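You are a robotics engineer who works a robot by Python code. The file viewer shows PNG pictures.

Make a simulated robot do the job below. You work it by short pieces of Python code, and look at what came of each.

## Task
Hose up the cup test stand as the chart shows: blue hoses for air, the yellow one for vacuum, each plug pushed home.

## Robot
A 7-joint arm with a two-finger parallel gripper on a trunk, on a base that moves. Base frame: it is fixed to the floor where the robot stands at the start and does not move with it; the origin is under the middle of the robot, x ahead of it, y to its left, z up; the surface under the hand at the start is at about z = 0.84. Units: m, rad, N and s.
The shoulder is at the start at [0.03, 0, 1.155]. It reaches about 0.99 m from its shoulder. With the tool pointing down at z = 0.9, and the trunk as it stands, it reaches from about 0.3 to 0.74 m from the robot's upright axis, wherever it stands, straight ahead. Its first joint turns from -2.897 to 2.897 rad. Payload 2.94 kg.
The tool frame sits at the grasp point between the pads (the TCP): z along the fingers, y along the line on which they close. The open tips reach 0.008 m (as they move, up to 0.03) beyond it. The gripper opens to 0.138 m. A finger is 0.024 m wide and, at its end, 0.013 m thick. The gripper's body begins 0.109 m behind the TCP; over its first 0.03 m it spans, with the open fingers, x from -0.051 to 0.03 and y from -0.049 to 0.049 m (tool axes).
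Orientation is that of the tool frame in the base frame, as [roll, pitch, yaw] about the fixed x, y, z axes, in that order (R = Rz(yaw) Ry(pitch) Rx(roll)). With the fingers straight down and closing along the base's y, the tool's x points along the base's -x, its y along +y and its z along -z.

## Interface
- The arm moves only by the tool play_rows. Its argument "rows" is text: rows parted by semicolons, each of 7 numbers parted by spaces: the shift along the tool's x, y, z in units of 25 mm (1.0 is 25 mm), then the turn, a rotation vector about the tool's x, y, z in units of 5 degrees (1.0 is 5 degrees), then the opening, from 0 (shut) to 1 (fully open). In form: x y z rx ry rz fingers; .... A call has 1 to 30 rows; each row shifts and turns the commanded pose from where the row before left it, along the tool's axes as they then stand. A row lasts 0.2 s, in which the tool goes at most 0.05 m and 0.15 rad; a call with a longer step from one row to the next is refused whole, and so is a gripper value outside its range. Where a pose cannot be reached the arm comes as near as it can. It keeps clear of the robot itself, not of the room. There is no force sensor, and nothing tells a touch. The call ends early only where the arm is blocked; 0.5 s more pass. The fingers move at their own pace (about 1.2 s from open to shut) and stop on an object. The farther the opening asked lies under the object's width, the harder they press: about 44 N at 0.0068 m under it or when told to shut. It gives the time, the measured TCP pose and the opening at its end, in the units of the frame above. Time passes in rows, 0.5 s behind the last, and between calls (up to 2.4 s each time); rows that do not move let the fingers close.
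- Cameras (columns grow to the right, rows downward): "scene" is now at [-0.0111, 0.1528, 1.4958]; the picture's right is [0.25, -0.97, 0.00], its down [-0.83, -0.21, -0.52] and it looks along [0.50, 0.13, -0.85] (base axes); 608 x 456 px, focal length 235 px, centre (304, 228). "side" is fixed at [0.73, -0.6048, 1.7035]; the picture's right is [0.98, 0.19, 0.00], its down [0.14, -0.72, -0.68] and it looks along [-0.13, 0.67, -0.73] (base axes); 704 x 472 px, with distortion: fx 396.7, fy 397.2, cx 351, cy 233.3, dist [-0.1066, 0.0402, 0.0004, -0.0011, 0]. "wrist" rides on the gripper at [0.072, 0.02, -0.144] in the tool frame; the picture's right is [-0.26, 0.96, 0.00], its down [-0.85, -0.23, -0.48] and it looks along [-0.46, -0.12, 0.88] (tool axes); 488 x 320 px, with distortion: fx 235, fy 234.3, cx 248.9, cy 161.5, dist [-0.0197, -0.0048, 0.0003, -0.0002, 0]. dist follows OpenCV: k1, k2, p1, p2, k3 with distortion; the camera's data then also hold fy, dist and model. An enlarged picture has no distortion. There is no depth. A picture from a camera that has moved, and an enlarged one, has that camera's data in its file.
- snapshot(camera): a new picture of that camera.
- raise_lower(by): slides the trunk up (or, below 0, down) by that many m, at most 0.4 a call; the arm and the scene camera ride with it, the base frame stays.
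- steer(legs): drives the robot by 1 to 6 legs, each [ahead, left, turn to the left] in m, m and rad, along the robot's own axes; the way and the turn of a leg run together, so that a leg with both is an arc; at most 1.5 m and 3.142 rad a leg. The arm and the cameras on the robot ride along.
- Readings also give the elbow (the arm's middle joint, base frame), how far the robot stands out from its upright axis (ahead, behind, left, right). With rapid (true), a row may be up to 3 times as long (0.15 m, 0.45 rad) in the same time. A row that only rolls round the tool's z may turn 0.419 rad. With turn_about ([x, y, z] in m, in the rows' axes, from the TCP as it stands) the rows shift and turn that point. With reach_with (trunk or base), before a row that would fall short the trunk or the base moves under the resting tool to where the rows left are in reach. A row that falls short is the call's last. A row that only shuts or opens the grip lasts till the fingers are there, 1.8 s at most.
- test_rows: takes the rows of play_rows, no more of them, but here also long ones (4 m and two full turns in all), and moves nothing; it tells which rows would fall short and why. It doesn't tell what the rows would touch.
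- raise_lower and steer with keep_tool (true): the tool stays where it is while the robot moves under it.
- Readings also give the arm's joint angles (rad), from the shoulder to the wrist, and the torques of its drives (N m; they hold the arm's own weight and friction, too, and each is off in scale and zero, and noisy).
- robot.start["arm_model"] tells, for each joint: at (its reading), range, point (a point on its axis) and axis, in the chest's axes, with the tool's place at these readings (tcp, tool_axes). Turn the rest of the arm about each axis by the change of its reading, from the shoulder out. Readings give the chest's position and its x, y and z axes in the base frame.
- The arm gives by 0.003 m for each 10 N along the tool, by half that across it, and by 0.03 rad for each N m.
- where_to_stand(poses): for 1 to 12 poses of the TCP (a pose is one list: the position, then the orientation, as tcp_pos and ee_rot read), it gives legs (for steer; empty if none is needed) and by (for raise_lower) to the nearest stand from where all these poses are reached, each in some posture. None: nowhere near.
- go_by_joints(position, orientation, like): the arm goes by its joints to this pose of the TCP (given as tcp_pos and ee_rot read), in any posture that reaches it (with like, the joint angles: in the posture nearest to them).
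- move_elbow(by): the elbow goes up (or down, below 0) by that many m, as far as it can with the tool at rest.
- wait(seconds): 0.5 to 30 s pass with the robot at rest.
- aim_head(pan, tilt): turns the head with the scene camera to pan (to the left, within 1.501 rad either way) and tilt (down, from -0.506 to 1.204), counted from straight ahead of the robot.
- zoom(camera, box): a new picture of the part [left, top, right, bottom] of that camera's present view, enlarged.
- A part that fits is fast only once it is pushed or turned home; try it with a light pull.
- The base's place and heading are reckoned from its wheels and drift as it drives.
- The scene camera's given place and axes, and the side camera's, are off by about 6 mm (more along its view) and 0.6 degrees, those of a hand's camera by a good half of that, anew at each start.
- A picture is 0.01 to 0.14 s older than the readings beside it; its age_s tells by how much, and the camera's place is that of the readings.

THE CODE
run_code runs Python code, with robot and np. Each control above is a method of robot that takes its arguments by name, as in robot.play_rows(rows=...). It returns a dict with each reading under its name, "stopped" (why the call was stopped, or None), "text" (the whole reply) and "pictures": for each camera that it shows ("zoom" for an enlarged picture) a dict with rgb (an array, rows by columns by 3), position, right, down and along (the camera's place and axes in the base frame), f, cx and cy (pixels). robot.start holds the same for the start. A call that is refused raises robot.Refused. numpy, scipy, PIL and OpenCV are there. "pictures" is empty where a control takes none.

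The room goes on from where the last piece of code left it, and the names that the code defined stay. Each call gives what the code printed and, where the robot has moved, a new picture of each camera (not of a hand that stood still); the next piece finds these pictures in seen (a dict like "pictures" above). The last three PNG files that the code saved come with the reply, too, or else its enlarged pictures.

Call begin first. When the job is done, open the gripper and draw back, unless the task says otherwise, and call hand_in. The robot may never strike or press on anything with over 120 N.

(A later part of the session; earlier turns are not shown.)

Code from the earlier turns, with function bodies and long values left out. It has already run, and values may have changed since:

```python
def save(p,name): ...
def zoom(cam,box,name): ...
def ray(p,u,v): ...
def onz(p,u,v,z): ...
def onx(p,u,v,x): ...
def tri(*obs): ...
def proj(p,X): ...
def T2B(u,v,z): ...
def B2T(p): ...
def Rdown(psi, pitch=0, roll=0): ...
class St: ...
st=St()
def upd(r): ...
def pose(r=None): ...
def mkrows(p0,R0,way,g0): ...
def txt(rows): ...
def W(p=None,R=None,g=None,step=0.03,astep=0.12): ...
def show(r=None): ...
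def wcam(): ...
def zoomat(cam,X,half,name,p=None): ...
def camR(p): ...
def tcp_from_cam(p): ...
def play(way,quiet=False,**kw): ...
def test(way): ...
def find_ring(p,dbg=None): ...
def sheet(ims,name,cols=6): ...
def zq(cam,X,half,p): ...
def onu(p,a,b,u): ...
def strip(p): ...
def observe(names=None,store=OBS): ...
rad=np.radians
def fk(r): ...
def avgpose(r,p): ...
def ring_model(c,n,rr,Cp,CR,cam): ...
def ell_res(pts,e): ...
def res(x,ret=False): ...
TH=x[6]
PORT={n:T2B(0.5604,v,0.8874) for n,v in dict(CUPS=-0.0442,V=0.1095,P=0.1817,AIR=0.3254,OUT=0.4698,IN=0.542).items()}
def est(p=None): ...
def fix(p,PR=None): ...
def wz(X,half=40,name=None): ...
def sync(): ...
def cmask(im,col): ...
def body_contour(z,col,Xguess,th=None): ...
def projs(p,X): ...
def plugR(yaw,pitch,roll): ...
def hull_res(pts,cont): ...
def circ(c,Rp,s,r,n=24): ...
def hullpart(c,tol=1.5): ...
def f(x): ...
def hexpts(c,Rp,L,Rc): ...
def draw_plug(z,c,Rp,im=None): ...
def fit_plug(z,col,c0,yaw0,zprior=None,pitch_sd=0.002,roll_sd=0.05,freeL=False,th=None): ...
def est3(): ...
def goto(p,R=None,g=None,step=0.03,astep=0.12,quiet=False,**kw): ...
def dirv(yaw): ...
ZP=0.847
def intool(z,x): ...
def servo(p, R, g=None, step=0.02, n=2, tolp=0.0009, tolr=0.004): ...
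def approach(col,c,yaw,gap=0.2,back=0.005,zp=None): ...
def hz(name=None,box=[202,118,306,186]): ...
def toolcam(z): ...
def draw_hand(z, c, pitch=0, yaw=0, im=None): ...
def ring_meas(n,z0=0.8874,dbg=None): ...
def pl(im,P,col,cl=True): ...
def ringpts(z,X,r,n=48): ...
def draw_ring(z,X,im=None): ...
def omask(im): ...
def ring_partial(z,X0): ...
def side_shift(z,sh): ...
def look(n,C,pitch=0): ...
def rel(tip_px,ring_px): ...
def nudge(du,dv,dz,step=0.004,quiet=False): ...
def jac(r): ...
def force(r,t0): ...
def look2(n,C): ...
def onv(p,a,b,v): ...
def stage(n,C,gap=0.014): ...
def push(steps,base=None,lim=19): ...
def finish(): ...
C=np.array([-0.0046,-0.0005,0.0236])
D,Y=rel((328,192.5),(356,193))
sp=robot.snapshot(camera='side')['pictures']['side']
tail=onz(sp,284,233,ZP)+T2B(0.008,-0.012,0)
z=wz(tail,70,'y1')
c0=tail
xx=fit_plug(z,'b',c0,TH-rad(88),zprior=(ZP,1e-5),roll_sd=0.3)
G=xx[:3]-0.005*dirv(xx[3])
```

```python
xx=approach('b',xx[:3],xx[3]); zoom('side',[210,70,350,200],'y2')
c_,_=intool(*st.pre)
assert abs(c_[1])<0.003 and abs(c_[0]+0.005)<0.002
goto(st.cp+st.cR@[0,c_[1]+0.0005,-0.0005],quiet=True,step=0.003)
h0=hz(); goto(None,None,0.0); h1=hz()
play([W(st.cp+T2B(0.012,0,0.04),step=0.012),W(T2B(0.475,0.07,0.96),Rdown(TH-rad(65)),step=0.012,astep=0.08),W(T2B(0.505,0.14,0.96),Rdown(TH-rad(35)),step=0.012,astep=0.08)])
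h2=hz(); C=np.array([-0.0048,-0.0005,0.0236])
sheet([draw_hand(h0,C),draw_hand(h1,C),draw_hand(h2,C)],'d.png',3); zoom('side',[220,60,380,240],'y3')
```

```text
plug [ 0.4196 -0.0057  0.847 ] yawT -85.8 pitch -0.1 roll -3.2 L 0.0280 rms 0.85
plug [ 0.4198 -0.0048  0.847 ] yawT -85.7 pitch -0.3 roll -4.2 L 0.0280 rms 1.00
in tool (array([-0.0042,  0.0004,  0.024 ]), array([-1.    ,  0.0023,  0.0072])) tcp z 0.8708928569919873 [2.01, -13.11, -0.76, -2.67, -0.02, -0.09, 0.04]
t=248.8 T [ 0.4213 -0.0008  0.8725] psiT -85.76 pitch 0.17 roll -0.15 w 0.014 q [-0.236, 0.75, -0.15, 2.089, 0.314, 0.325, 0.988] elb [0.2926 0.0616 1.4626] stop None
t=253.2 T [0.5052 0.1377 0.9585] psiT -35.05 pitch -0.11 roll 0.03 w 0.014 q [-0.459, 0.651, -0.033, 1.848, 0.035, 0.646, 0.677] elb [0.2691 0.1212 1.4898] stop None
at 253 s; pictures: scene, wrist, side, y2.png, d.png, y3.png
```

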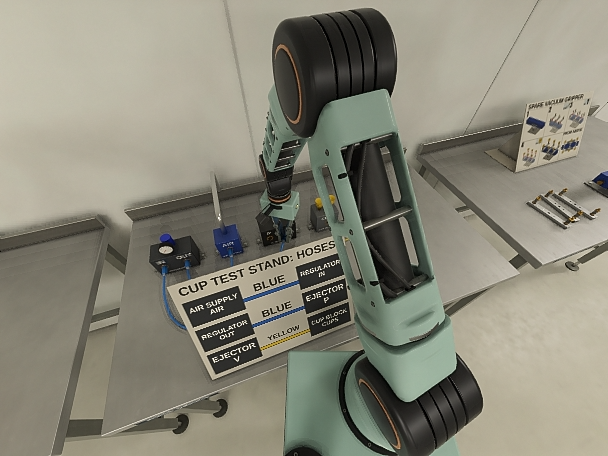

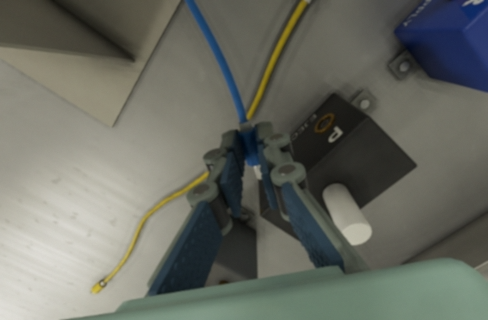

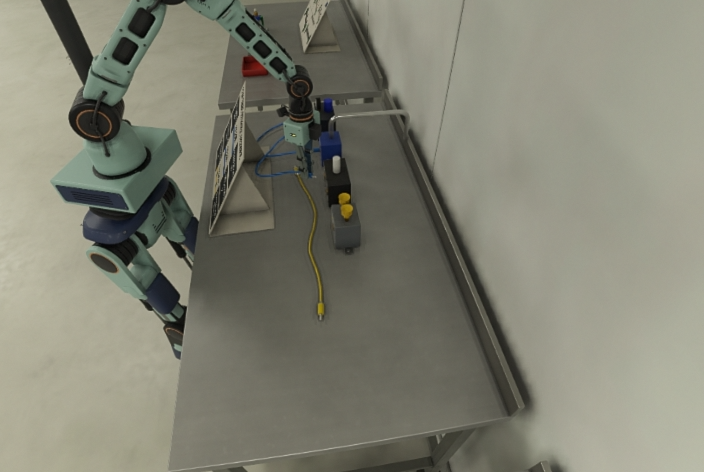

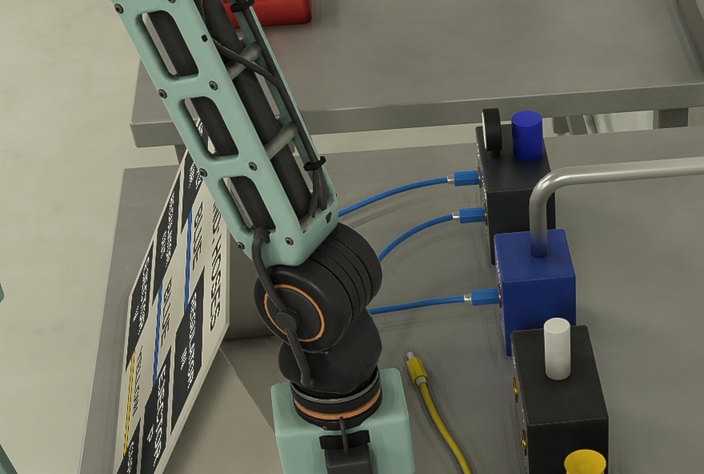

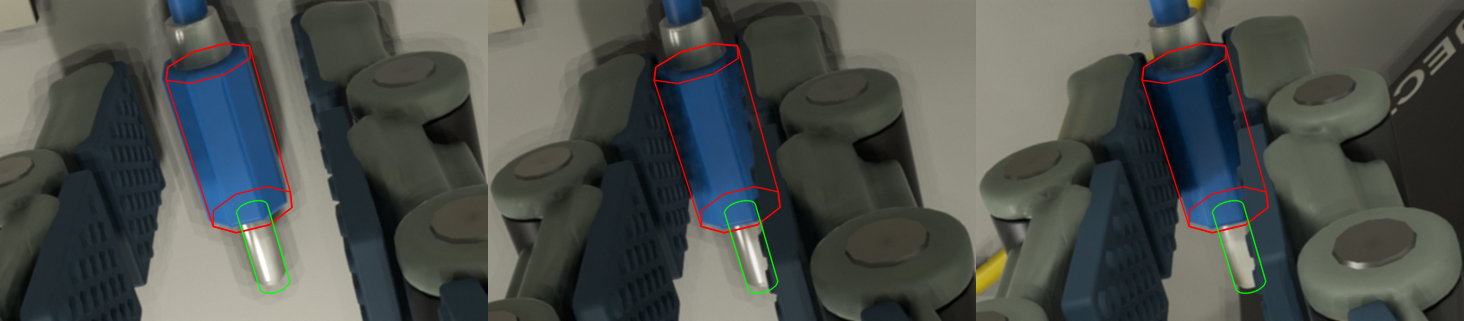

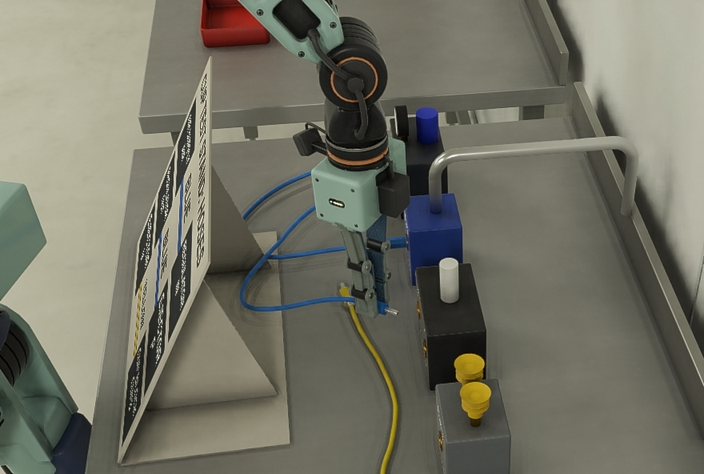

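```python
C=np.array([-0.0043,-0.0005,0.0238]); PORT['P']=T2B(0.5612,0.1825,0.8853)
play([W(T2B(0.51,0.175,0.93),Rdown(TH-rad(10)),step=0.010,astep=0.06)])
stage('P',C,0.010); zoom('side',[235,75,405,270],'y2')
```

```text
t=255.2 T [0.5092 0.1746 0.9293] psiT -10.23 pitch -0.11 roll -0.21 w 0.014 q [-0.456, 0.731, 0.065, 1.806, -0.08, 0.611, 0.412] elb [0.2904 0.1276 1.4716] stop None
t=257.3 T [0.5165 0.1819 0.9088] psiT -0.09 pitch -0.17 roll 0.03 w 0.014 q [-0.44, 0.789, 0.103, 1.773, -0.133, 0.588, 0.288] elb [0.3018 0.1239 1.4545] stop None
wrist: ring on plane [0.5612 0.182  0.8864] off [ 0.     -0.5114  1.1363] 3067
tip [0.5508 0.1818 0.8854] port-tip [10.4355  0.7309 -0.1135]
side pred ring [396.2959 233.5843] tip [358.8457 238.538 ] f 4625.8
at 257 s; pictures: scene, wrist, side, h.png, s.png, y2.png
```

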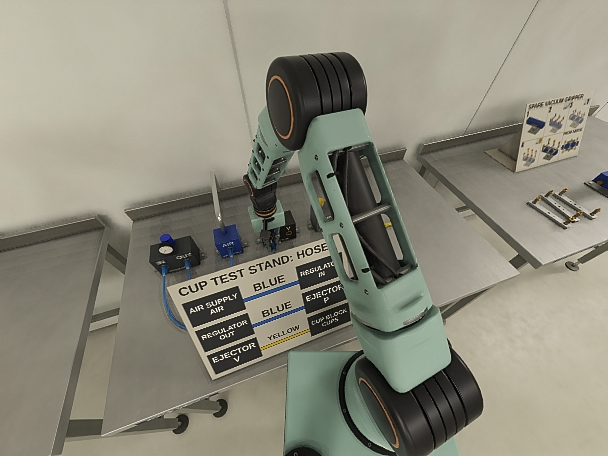

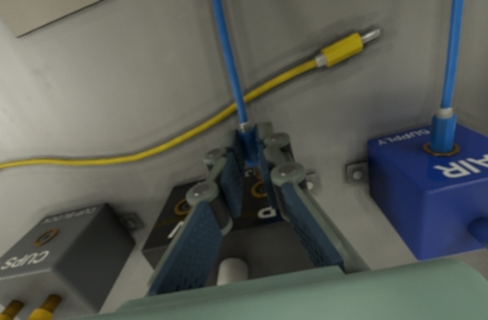

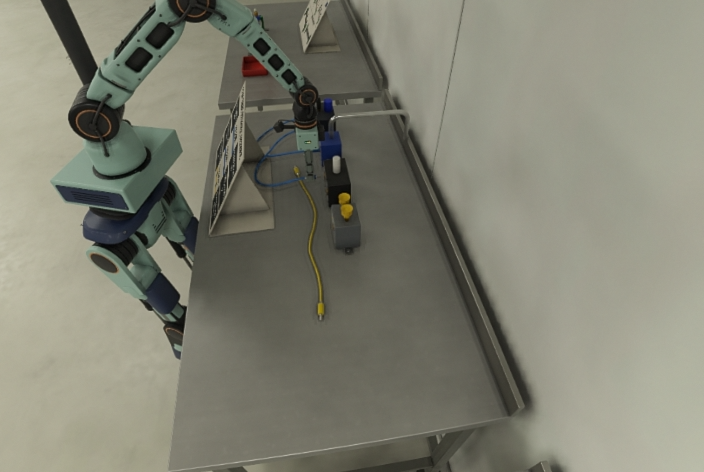

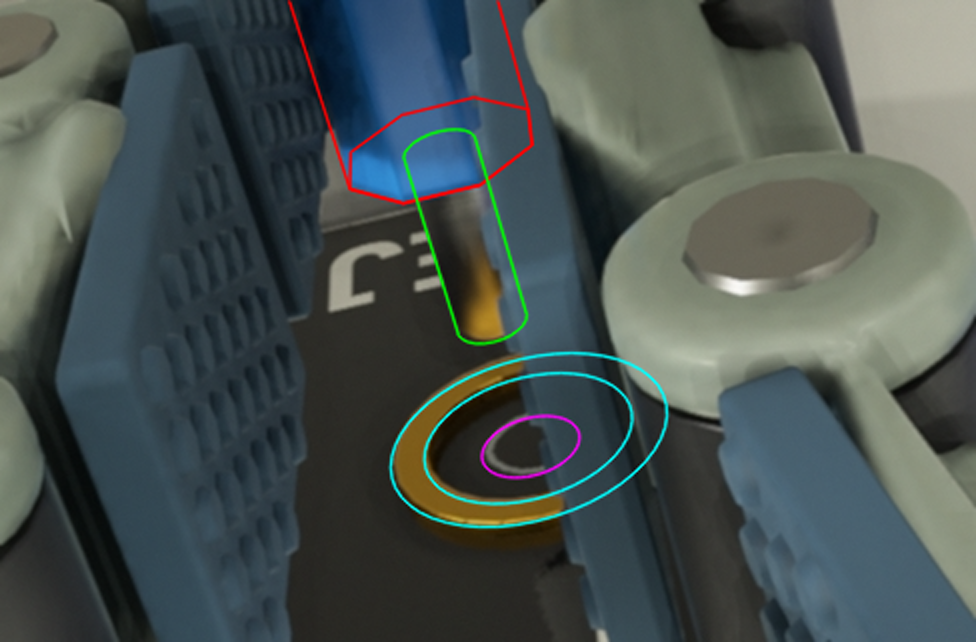

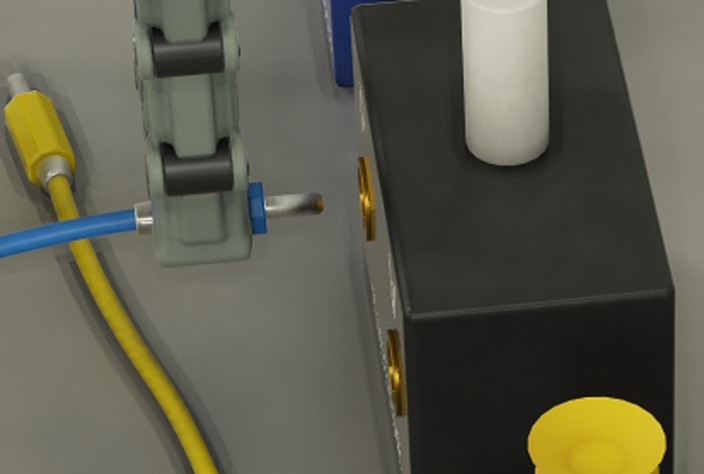

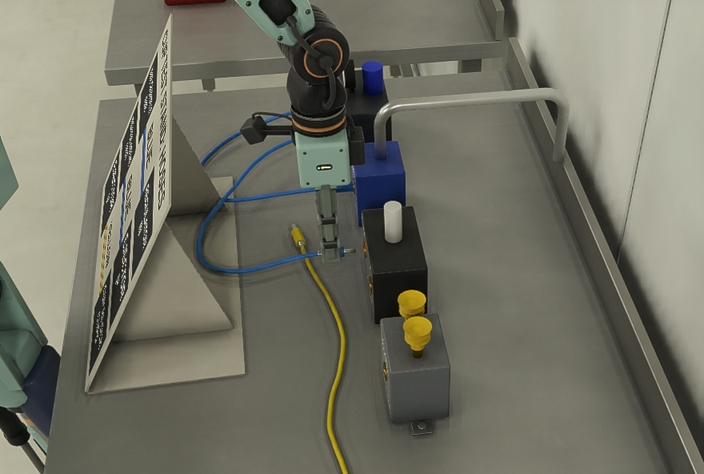

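```python
D,Y=rel((323,203),(364,198.5))
nudge(D[0]-0.005,D[1],D[2],quiet=True)
push([3,3,3,3,3,3,3,3,2,2,2,2,2,2])
look2('P',C)
```

```text
port [0.5618 0.1819 0.8855] port-tip mm [11.0832  0.1082  0.0724] res [-0.4992  0.2324]
cmd 3.0 moved [ 2.5  0.6 -0.2] F [ 0.2 -0.1 -1.4] rot [-0.02  0.18 -0.09] 0.014
cmd 6.0 moved [6.  0.3 0. ] F [-0.   0.2 -0.5] rot [-0.02  0.23 -0.06] 0.014
cmd 9.0 moved [8.4 0.4 0.1] F [ 1.6  0.4 -1. ] rot [-0.07  0.24 -0.12] 0.014
cmd 12.0 moved [10.2  0.  -0.2] F [ 2.3  0.5 -0.5] rot [-0.08  0.32 -0.12] 0.014
cmd 15.0 moved [12.2 -0.1 -0.1] F [ 4.5 -0.3 -1.1] rot [-0.11  0.58 -0.06] 0.014
cmd 18.0 moved [15.2  0.7 -0.1] F [ 3.9  0.  -0.4] rot [-0.1   0.59 -0.09] 0.014
cmd 21.0 moved [15.8 -0.2  0.6] F [ 6.8  0.8 -0.9] rot [-0.2   0.72 -0.12] 0.014
cmd 24.0 moved [16.9 -0.   0.8] F [ 9.1  1.4 -2.6] rot [-0.19  0.96 -0.11] 0.014
cmd 26.0 moved [17.8  0.3  1.2] F [11.5  0.8 -2.4] rot [-0.19  1.1  -0.07] 0.014
cmd 28.0 moved [22.1 -0.5  1.4] F [ 9.3  1.8 -2.5] rot [-0.19  0.94 -0.13] 0.014
cmd 30.0 moved [22.9 -0.1  1.1] F [10.9  1.3 -1.9] rot [-0.23  0.95 -0.14] 0.014
cmd 32.0 moved [22.8  0.7  0.3] F [14.2  2.  -2.5] rot [-0.2   1.14 -0.09] 0.014
cmd 34.0 moved [23.3  0.6  0.8] F [18.2  0.6 -3.2] rot [-0.25  1.35 -0.  ] 0.014
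cmd 36.0 moved [22.3  0.6 -0.1] F [20.2  1.7 -3.1] rot [-0.19  1.55 -0.09] 0.014
force limit
at 265 s; pictures: scene, wrist, side, h.png, s.png
```

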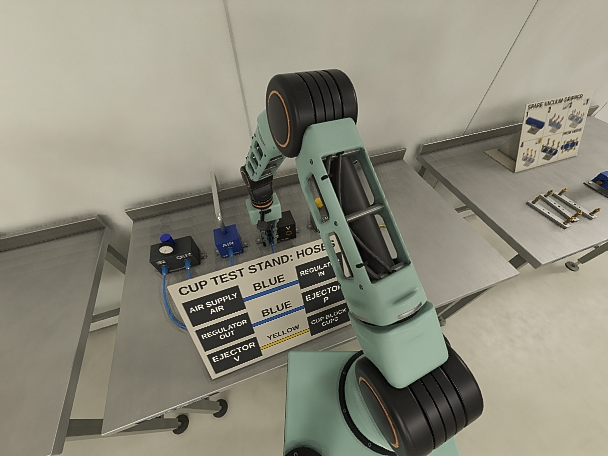

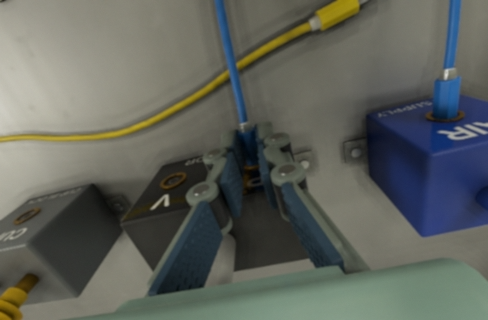

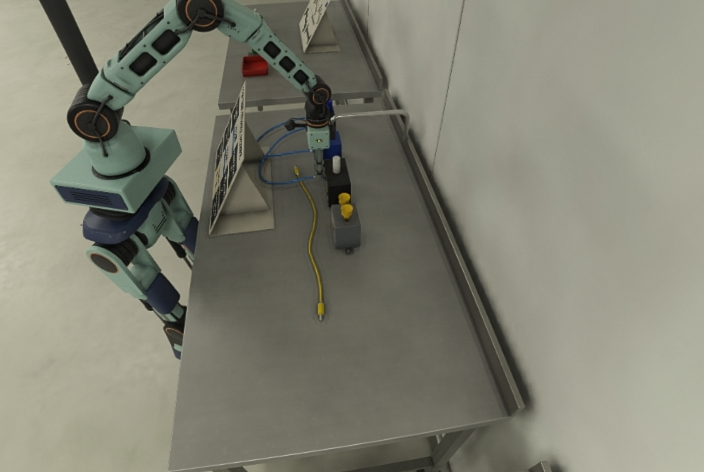

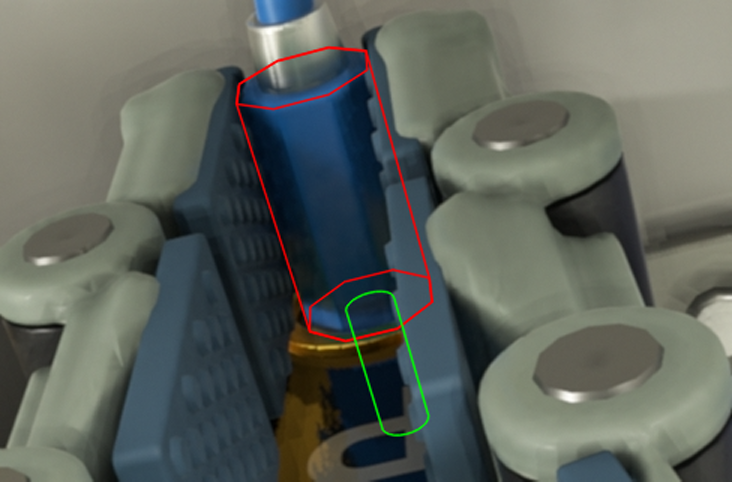

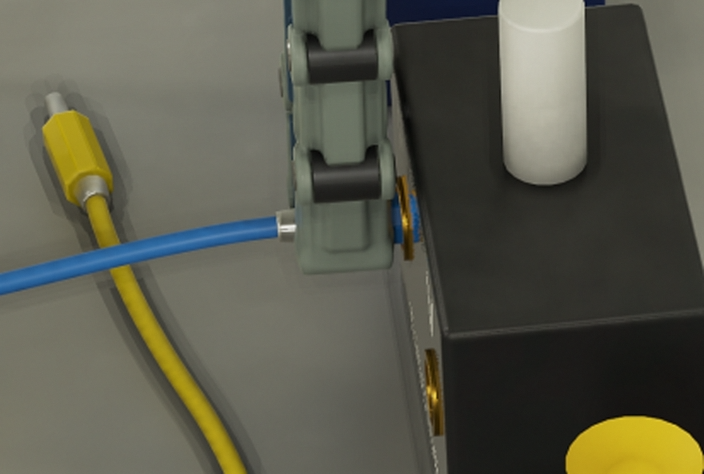

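```python
finish()
sp=robot.snapshot(camera='side')['pictures']['side']; tail=onz(sp,320,309,ZP)+T2B(0.008,-0.008,0); print(B2T(tail))
play([W(T2B(0.48,-0.05,1.04),Rdown(TH-rad(45)),step=0.03),W(tail+[0,0,0.10],Rdown(TH-rad(90)),0.3)])
z=wz(tail,70,'y1'); xx=fit_plug(z,'y',tail,TH-rad(90),zprior=(ZP,1e-5),roll_sd=0.3)
xx=approach('y',xx[:3],xx[3])
test([W(T2B(0.46,-0.38,0.885)),W(T2B(0.40,-0.50,0.885),Rdown(TH-rad(110)))])
```

```text
cmd 22.3 moved [22.3 -0.2 -0.3] F [ 2.8  1.2 -0.2] rot [-0.09  0.09 -0.12] 0.014
cmd 19.8 moved [21.7  0.7 -0.6] F [-2.  -0.1  1.3] rot [ 0.03 -0.32 -0.02] 0.014
cmd 17.8 moved [21.4  0.7 -0.7] F [-3.9  0.2  2.1] rot [ 0.03 -0.34 -0.06] 0.014
gave under pull: 0.9 mm
cmd 24.8 moved [22.8  0.   0.1] F [ 5.   0.4 -1.6] rot [-0.02  0.09 -0.02] 0.014
cmd 31.8 moved [22.3  0.5  0.1] F [13.4  0.4 -2.9] rot [-0.16  0.75 -0.02] 0.014
cmd 22.8 moved [22.   0.7 -0.2] F [1.3 0.3 1.8] rot [-0.03  0.03 -0.05] 0.014
t=273.0 T [0.511  0.1831 1.0497] psiT -0.09 pitch -0.00 roll -0.03 w 0.0309 q [-0.414, 0.513, 0.14, 1.768, -0.089, 0.866, 0.258] elb [0.2302 0.114  1.5222] stop None
[ 0.5002 -0.2804  0.847 ]
t=277.0 T [ 0.5001 -0.2814  0.9483] psiT -90.00 pitch -0.00 roll 0.03 w 0.0415 q [0.173, 0.949, -0.262, 1.311, 0.271, 0.916, 0.738] elb [ 0.2961 -0.0682  1.4061] stop None
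plug [ 0.5008 -0.2799  0.847 ] yawT -96.3 pitch 0.0 roll -0.8 L 0.0280 rms 0.59
plug [ 0.5003 -0.2802  0.847 ] yawT -96.2 pitch -0.1 roll -3.9 L 0.0280 rms 0.71
plug [ 0.5011 -0.2804  0.847 ] yawT -96.3 pitch -0.2 roll -4.1 L 0.0280 rms 0.69
in tool (array([-0.006 , -0.0002,  0.0239]), array([-0.9999, -0.0056,  0.0104])) tcp z 0.8709646138338617 [2.24, -17.23, -1.9, -5.94, -0.03, 0.02, 0.03]
every row is in reach
at 281 s; pictures: scene, wrist, side, y1.png, pre.png, d.png
```

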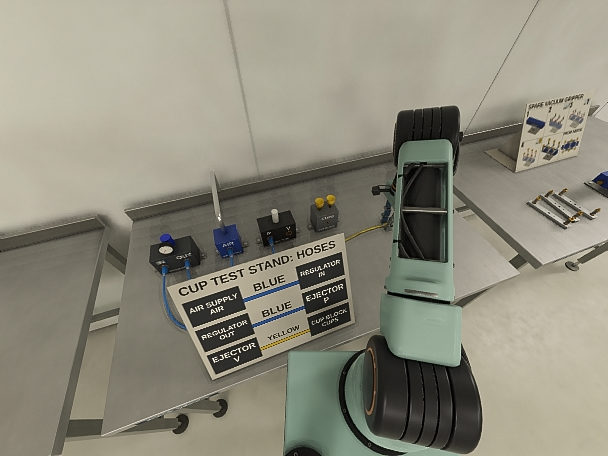

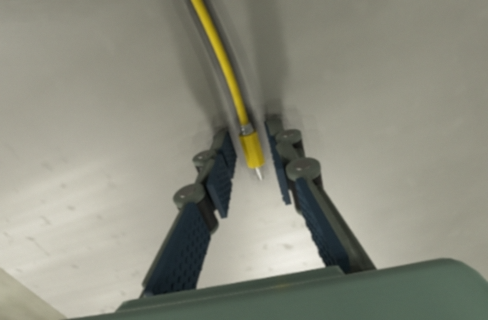

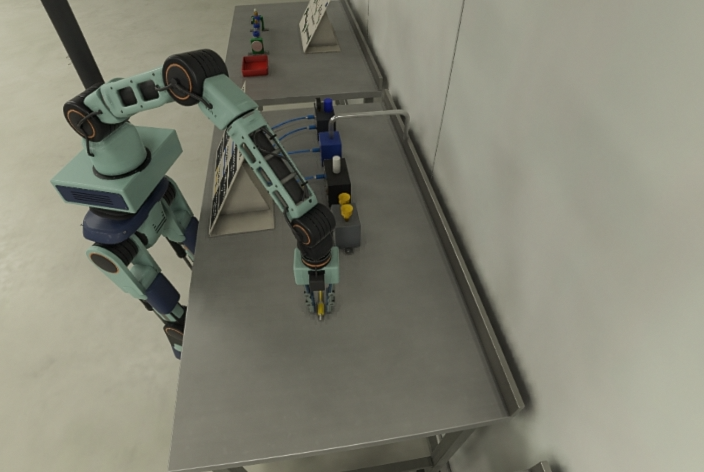

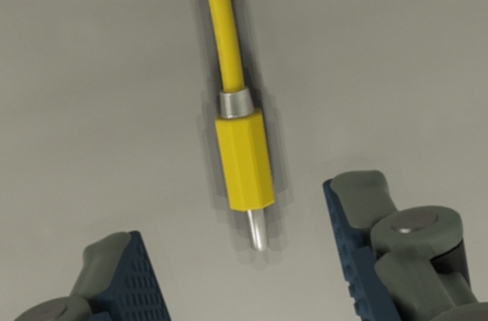

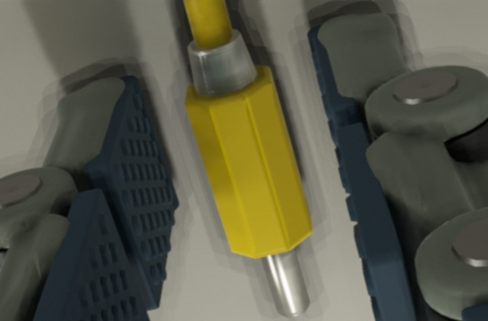

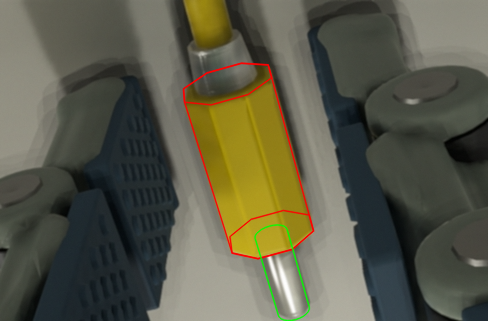

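```python
goto(None,None,0.0)
play([W(st.cp+[0,0,0.015],step=0.008),W(T2B(0.475,-0.39,0.887),Rdown(TH-rad(100)),step=0.012),W(T2B(0.42,-0.49,0.887),Rdown(TH-rad(105)),step=0.012),W(T2B(0.42,-0.49,0.873),step=0.006)])
goto(None,None,0.25,quiet=True)
play([W(T2B(0.42,-0.49,0.97),step=0.02),W(T2B(0.45,-0.25,1.0),Rdown(TH),0.3)])
zoom('side',[235,75,405,270],'y2')
```

```text
t=281.8 T [ 0.5019 -0.2745  0.8709] psiT -96.02 pitch 0.46 roll 0.44 w 0.0141 q [0.161, 1.079, -0.258, 1.312, 0.319, 0.78, 0.826] elb [ 0.3129 -0.074   1.3635] stop None
t=287.3 T [ 0.4212 -0.4904  0.8745] psiT -104.84 pitch 0.11 roll 0.26 w 0.0141 q [0.569, 1.463, -0.297, 0.466, 0.312, 1.229, 0.784] elb [ 0.2395 -0.1982  1.2297] stop None
t=292.5 T [ 0.4511 -0.2471  0.9988] psiT 0.08 pitch 0.29 roll -0.44 w 0.0417 q [0.387, 0.702, 0.073, 1.599, -0.07, 0.836, -0.625] elb [ 0.219  -0.0747  1.4769] stop None
at 292 s; pictures: scene, wrist, side, y2.png
```

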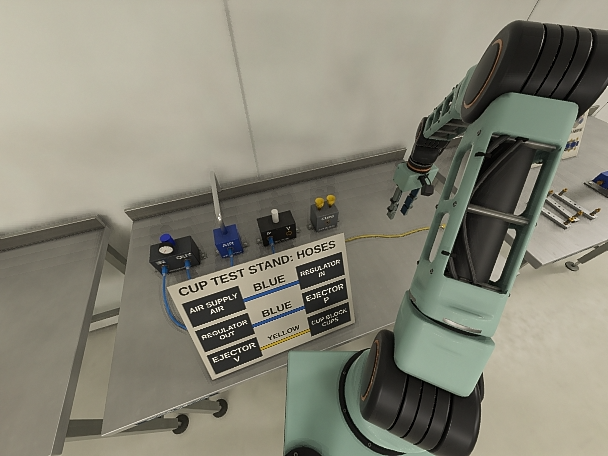

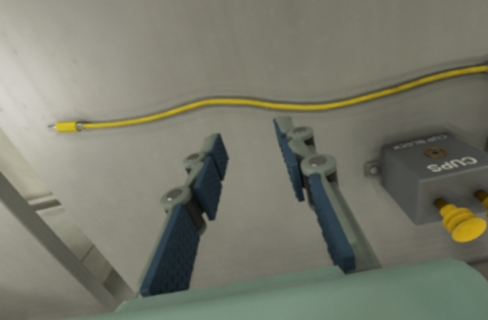

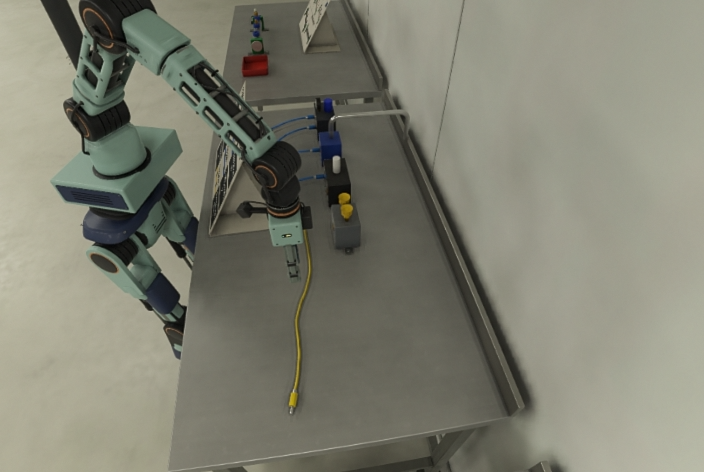

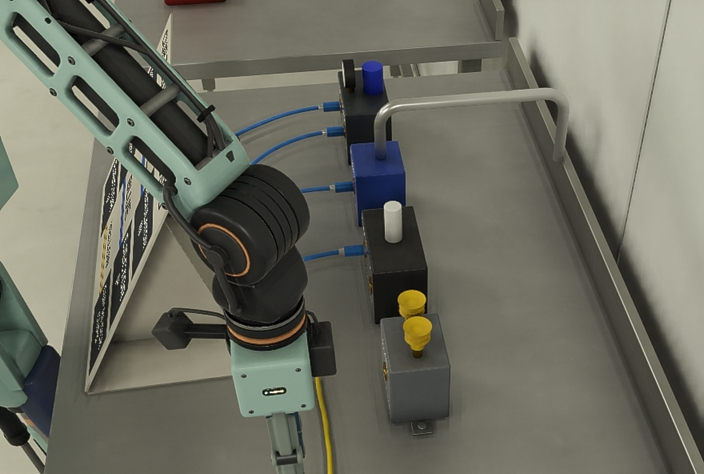

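```python
play([W(T2B(0.47,-0.05,0.98),Rdown(TH+rad(90))),W(T2B(0.47,0.05,0.95),Rdown(TH+rad(100)))])
z=wz(T2B(0.465,0.07,ZP),80,'y1'); zoom('side',[235,75,405,270],'y2')
```

```text
t=296.5 T [0.4683 0.0518 0.9463] psiT 100.06 pitch -0.40 roll 0.03 w 0.0417 q [0.119, 0.661, 0.452, 1.984, -0.503, 0.604, -1.412] elb [ 0.2535 -0.0034  1.4871] stop None
at 296 s; pictures: scene, wrist, side, y1.png, y2.png
```

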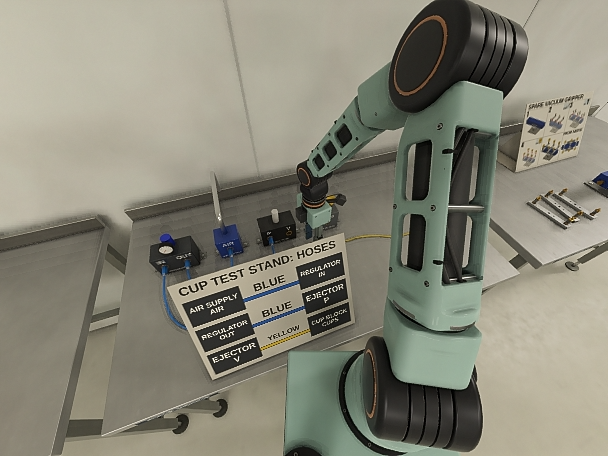

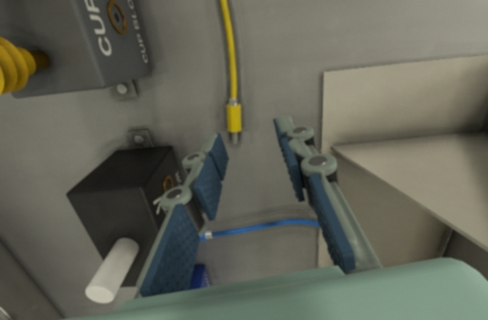

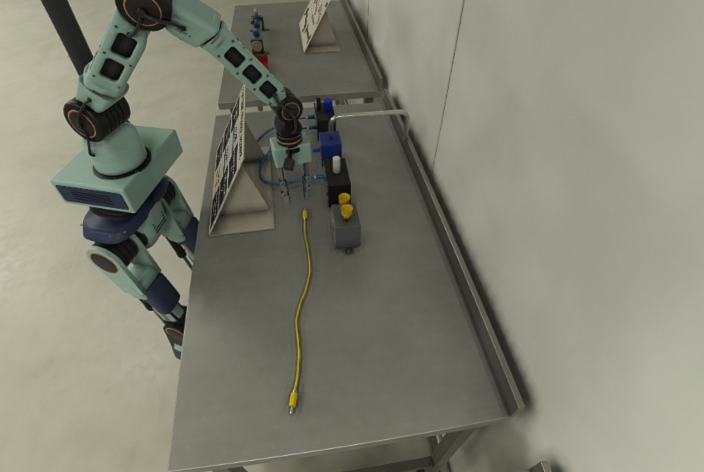

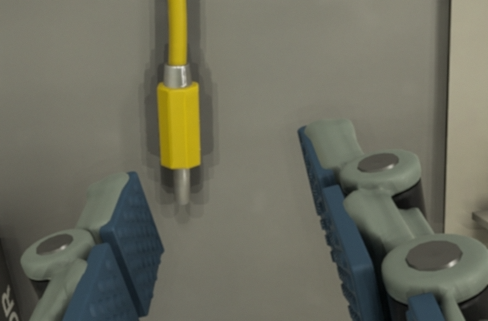

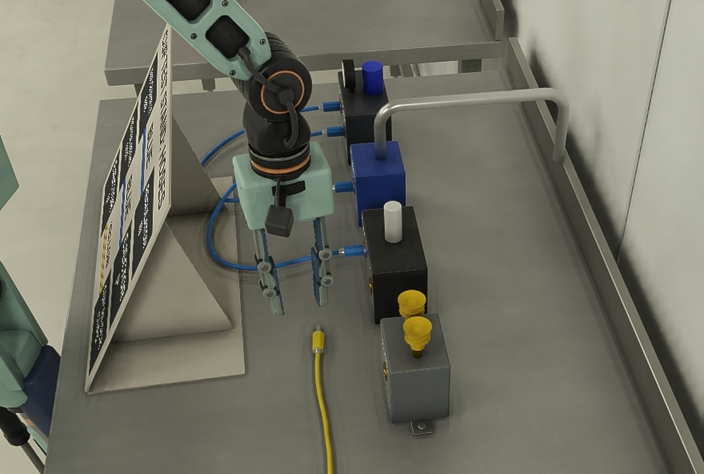

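```python
c0=onz(z,180,125,ZP); xx=fit_plug(z,'y',c0,TH+rad(90),zprior=(ZP,1e-5),roll_sd=0.3)
xx=approach('y',xx[:3],xx[3])
c_,_=intool(*st.pre)
assert abs(c_[1])<0.003 and abs(c_[0]+0.005)<0.002
goto(st.cp+st.cR@[0,c_[1]+0.0005,-0.0005],quiet=True,step=0.003)
h0=hz(); goto(None,None,0.0); h1=hz()
play([W(st.cp+T2B(0.0,0.005,0.05),step=0.012),W(T2B(0.49,0.10,0.935),Rdown(TH+rad(45)),step=0.010,astep=0.08),W(T2B(0.505,0.11,0.92),Rdown(TH),step=0.010,astep=0.08)])
h2=hz(); C=np.array([c_[0],-0.0005,0.0238])
sheet([draw_hand(h0,C),draw_hand(h1,C),draw_hand(h2,C)],'d.png',3)
PORT['V']=T2B(0.5615,0.1098,0.8854)
stage('V',C,0.010)
```

```text
plug [0.4867 0.0543 0.847 ] yawT 85.0 pitch 0.0 roll -0.8 L 0.0280 rms 0.49
plug [0.4877 0.0551 0.847 ] yawT 85.0 pitch -0.1 roll -2.2 L 0.0280 rms 0.46
plug [0.4883 0.0558 0.847 ] yawT 85.0 pitch -0.1 roll -3.0 L 0.0280 rms 0.55
in tool (array([-0.0055,  0.0008,  0.0228]), array([-1.    , -0.005 ,  0.0001])) tcp z 0.8697611881407177 [1.32, -13.81, 2.08, -3.6, -0.13, -0.25, 0.06]
t=302.2 T [0.4866 0.0502 0.87  ] psiT 85.22 pitch -0.17 roll 0.32 w 0.0138 q [-0.003, 0.848, 0.302, 1.887, -0.504, 0.487, -1.162] elb [0.3047 0.0057 1.4378] stop None
t=307.4 T [0.5064 0.1091 0.9174] psiT 0.14 pitch 0.00 roll -0.03 w 0.0138 q [-0.363, 0.735, 0.014, 1.847, -0.019, 0.56, 0.051] elb [0.2918 0.0983 1.47  ] stop None
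t=309.4 T [0.5157 0.1105 0.9087] psiT 0.31 pitch 0.06 roll -0.09 w 0.0138 q [-0.363, 0.771, 0.016, 1.81, -0.021, 0.559, 0.051] elb [0.2972 0.101  1.4609] stop None
wrist: ring on plane [0.5615 0.1104 0.8857] off [0.     0.6094 0.3499] 2703
tip [0.5512 0.1106 0.885 ] port-tip [10.3341 -0.7865  0.423 ]
side pred ring [398.2867 232.4974] tip [359.1352 235.5866] f 4639.3
at 309 s; pictures: scene, wrist, side, d.png, h.png, s.png
```

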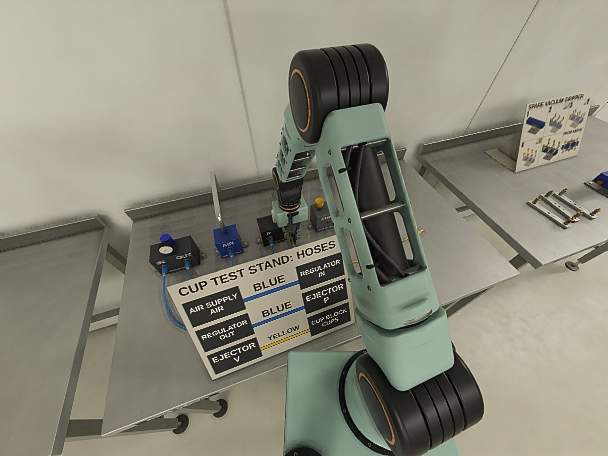

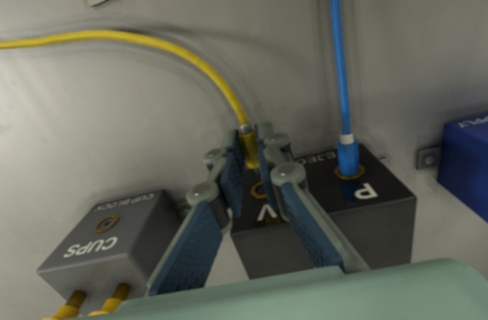

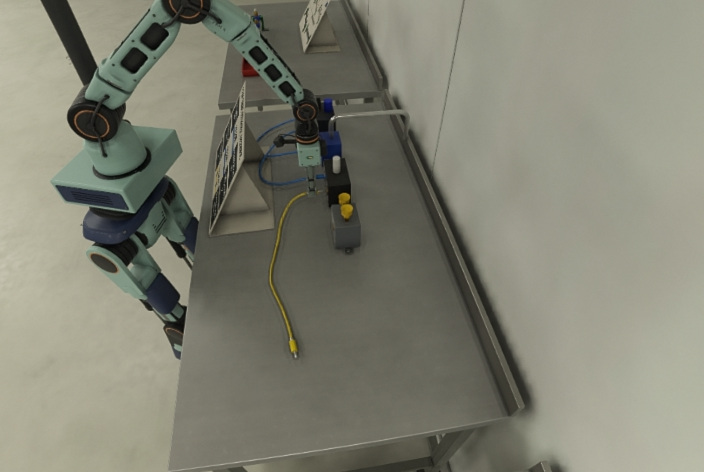

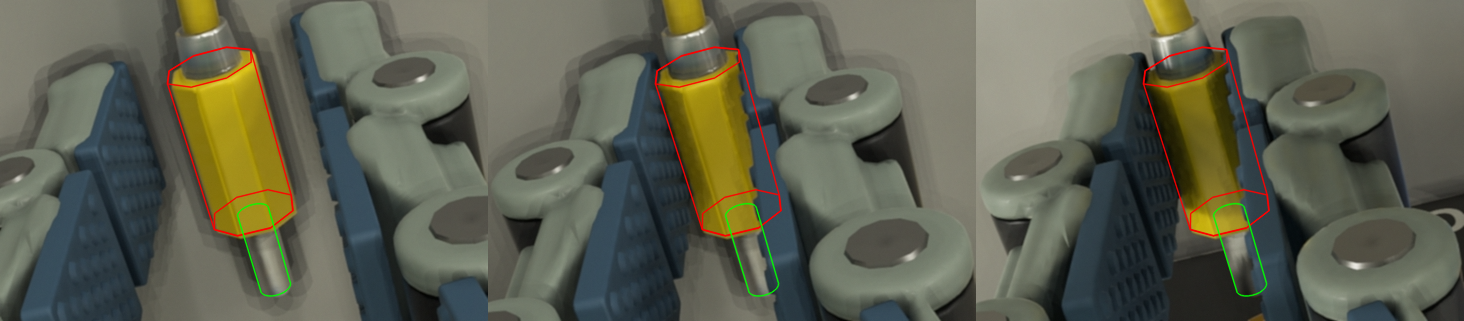

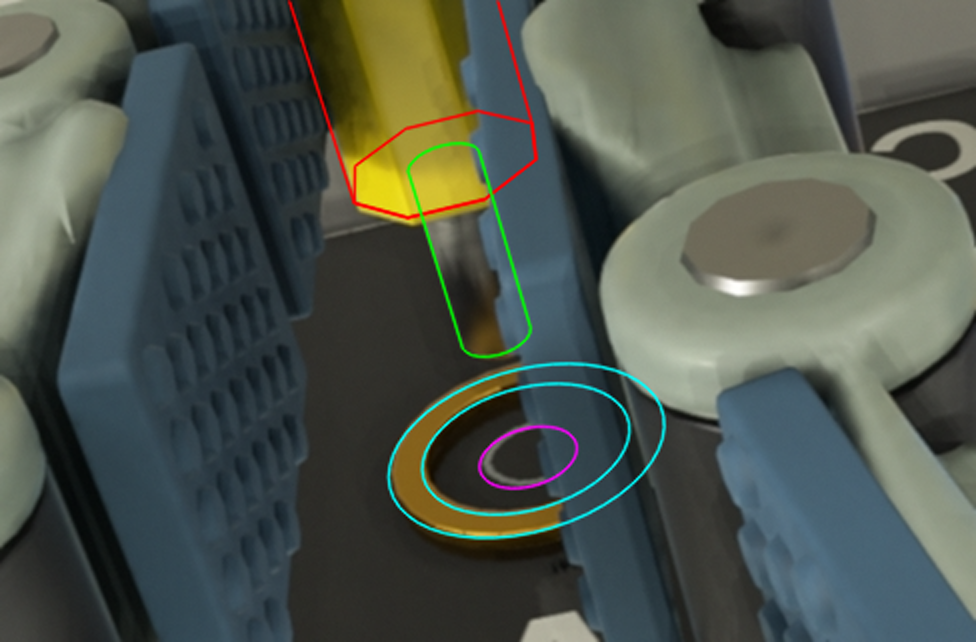

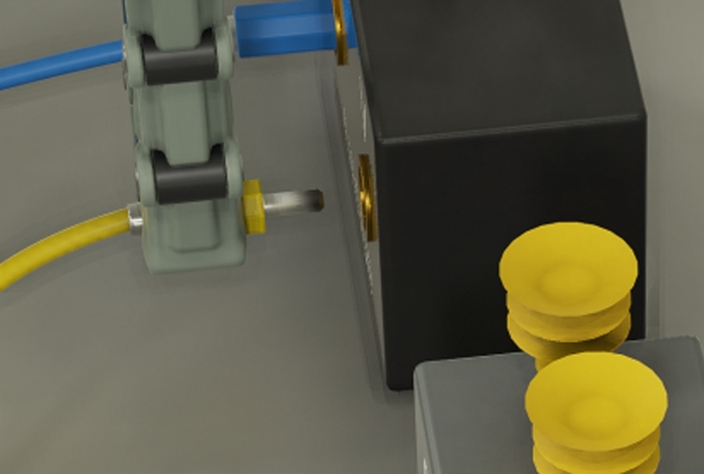

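```python
D,Y=rel((324,200),(364,198))
X=ring_meas('CUPS',0.8853)
nudge(D[0]-0.005,D[1],D[2],quiet=True)
push([3,3,3,3,3,3,3,3,2,2,2,2,2,2])
look2('V',C)
```

```text
port [0.5623 0.1103 0.8847] port-tip mm [11.0911 -0.3033 -0.3206] res [ 0.9518 -0.4639]
CUPS [ 0.5618 -0.0448  0.8853] shift [ 0.1154 -2.5543  0.1   ] size ratio 1.014
cmd 3.0 moved [2.8 1.  0.1] F [ 0.  -0.5  0.2] rot [-0.03  0.01  0.29] 0.0138
cmd 6.0 moved [ 6.3  0.2 -0. ] F [-0.1 -0.7  0.5] rot [-0.01 -0.1   0.26] 0.0138
cmd 9.0 moved [ 8.2  1.3 -0.2] F [ 1.3 -1.3  0.6] rot [-0.01  0.    0.31] 0.0138
cmd 12.0 moved [10.   1.4 -0.1] F [ 2.7 -2.7 -0.2] rot [0.11 0.17 0.46] 0.0138
cmd 15.0 moved [13.3  1.1 -0.1] F [ 3.  -2.8 -1.2] rot [0.07 0.04 0.46] 0.0138
cmd 18.0 moved [16.2  1.2  0.1] F [ 4.7 -2.9 -2.6] rot [0.04 0.2  0.42] 0.0138
cmd 21.0 moved [16.4  1.7  0.4] F [ 7.5 -3.  -1.1] rot [0.06 0.51 0.41] 0.0138
cmd 24.0 moved [17.6  1.6 -0.2] F [ 9.8 -3.1 -1. ] rot [0.09 0.71 0.39] 0.0138
cmd 26.0 moved [18.3  1.8 -0.2] F [10.8 -1.6 -1.4] rot [0.07 0.82 0.41] 0.0138
cmd 28.0 moved [21.5  1.8 -0.3] F [ 9.3 -2.4 -0.7] rot [0.1  0.69 0.4 ] 0.0138
cmd 30.0 moved [21.9  1.1 -0.1] F [11.6 -1.6 -2.5] rot [0.02 0.7  0.33] 0.0138
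cmd 32.0 moved [22.2  1.   0. ] F [15.7 -0.7 -3.5] rot [-0.01  0.89  0.32] 0.0138
cmd 34.0 moved [22.8  1.2  0.2] F [18.  -1.9 -2.4] rot [0.05 1.13 0.26] 0.0138
cmd 36.0 moved [21.5  0.7  0.2] F [20.1 -3.  -2.9] rot [0.05 1.4  0.27] 0.0138
force limit
at 317 s; pictures: scene, wrist, side, h.png, s.png
```

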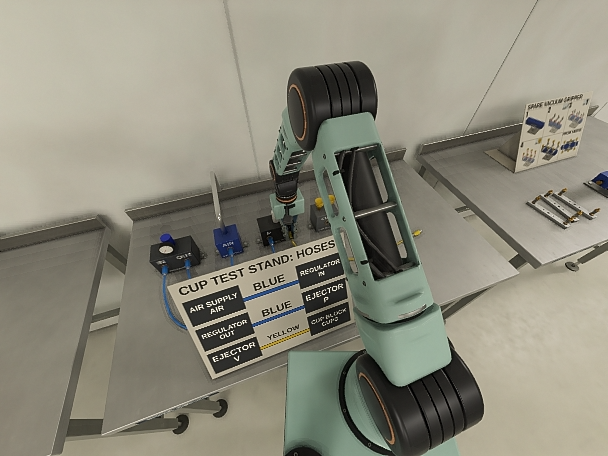

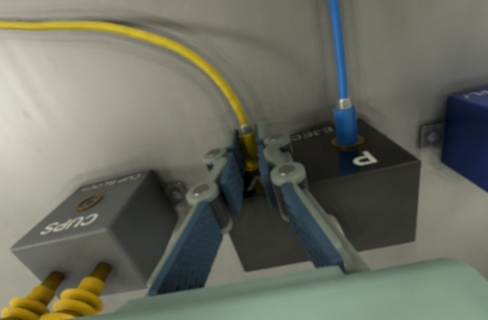

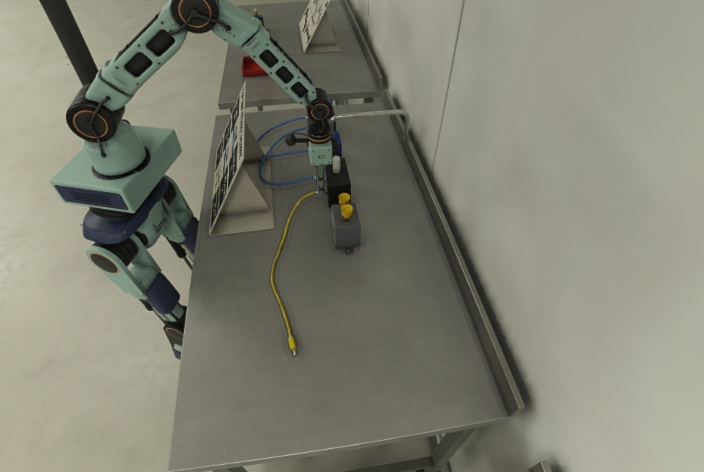

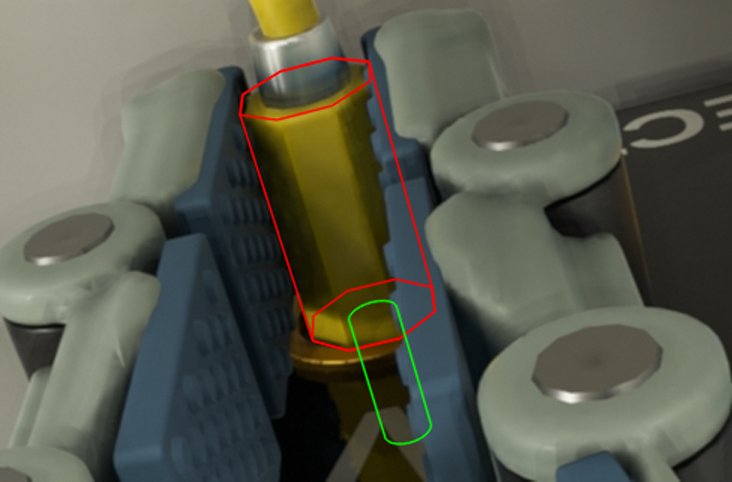

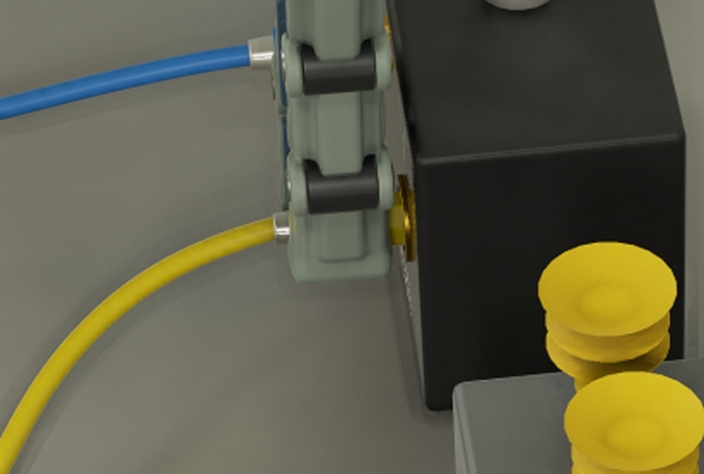

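```python
finish()
sp=robot.snapshot(camera='side')['pictures']['side']; tail=onz(sp,292,343,ZP)+T2B(0.008,-0.008,0); print(B2T(tail))
play([W(T2B(0.48,-0.10,1.04),Rdown(TH-rad(40)),step=0.03),W(tail+[0,0,0.10],Rdown(TH-rad(80)),0.3)])
z=wz(tail,70,'y1'); xx=fit_plug(z,'y',tail,TH-rad(80),zprior=(ZP,1e-5),roll_sd=0.3)
xx=approach('y',xx[:3],xx[3])
```

```text
cmd 21.5 moved [21.4  1.2 -0.6] F [ 1.9 -2.7  0.9] rot [0.12 0.18 0.31] 0.0138
cmd 19.0 moved [21.6  0.5 -0.3] F [-3.2 -3.3  2.4] rot [-0.04 -0.19  0.3 ] 0.0138
cmd 17.0 moved [20.9  1.4 -0.7] F [-7.1 -3.2  4.6] rot [ 0.07 -0.48  0.41] 0.0138
gave under pull: 0.5 mm
cmd 24.0 moved [22.   1.8 -0.1] F [ 3.3 -2.   0.2] rot [0.08 0.27 0.33] 0.0138
cmd 31.0 moved [21.5  1.4 -0.1] F [12.8 -2.  -1.2] rot [0.06 0.93 0.35] 0.0138
cmd 22.0 moved [21.8  2.2 -0.1] F [ 1.6 -3.1  1.6] rot [0.05 0.22 0.37] 0.0138
t=325.9 T [0.5076 0.1109 1.047 ] psiT 0.25 pitch -0.11 roll 0.03 w 0.0305 q [-0.351, 0.49, 0.028, 1.806, -0.016, 0.846, 0.044] elb [0.2238 0.0988 1.5253] stop None
[ 0.4256 -0.3642  0.847 ]
t=329.9 T [ 0.4254 -0.3652  0.9458] psiT -79.97 pitch -0.00 roll 0.09 w 0.0416 q [0.339, 0.97, -0.302, 1.288, 0.314, 0.93, 0.354] elb [ 0.2677 -0.1126  1.4   ] stop None
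plug [ 0.4258 -0.3624  0.847 ] yawT -81.3 pitch 0.0 roll -0.3 L 0.0280 rms 0.61
plug [ 0.4257 -0.3639  0.847 ] yawT -81.1 pitch -0.1 roll -2.6 L 0.0280 rms 0.61
plug [ 0.4254 -0.3627  0.847 ] yawT -81.1 pitch -0.2 roll -4.0 L 0.0280 rms 0.75
in tool (array([-0.0044,  0.    ,  0.0235]), array([-1.    , -0.0047,  0.0063])) tcp z 0.871028781519868 [1.35, -17.45, -1.78, -5.8, 0.03, -0.14, 0.1]
at 333 s; pictures: scene, wrist, side, y1.png, pre.png, d.png
```

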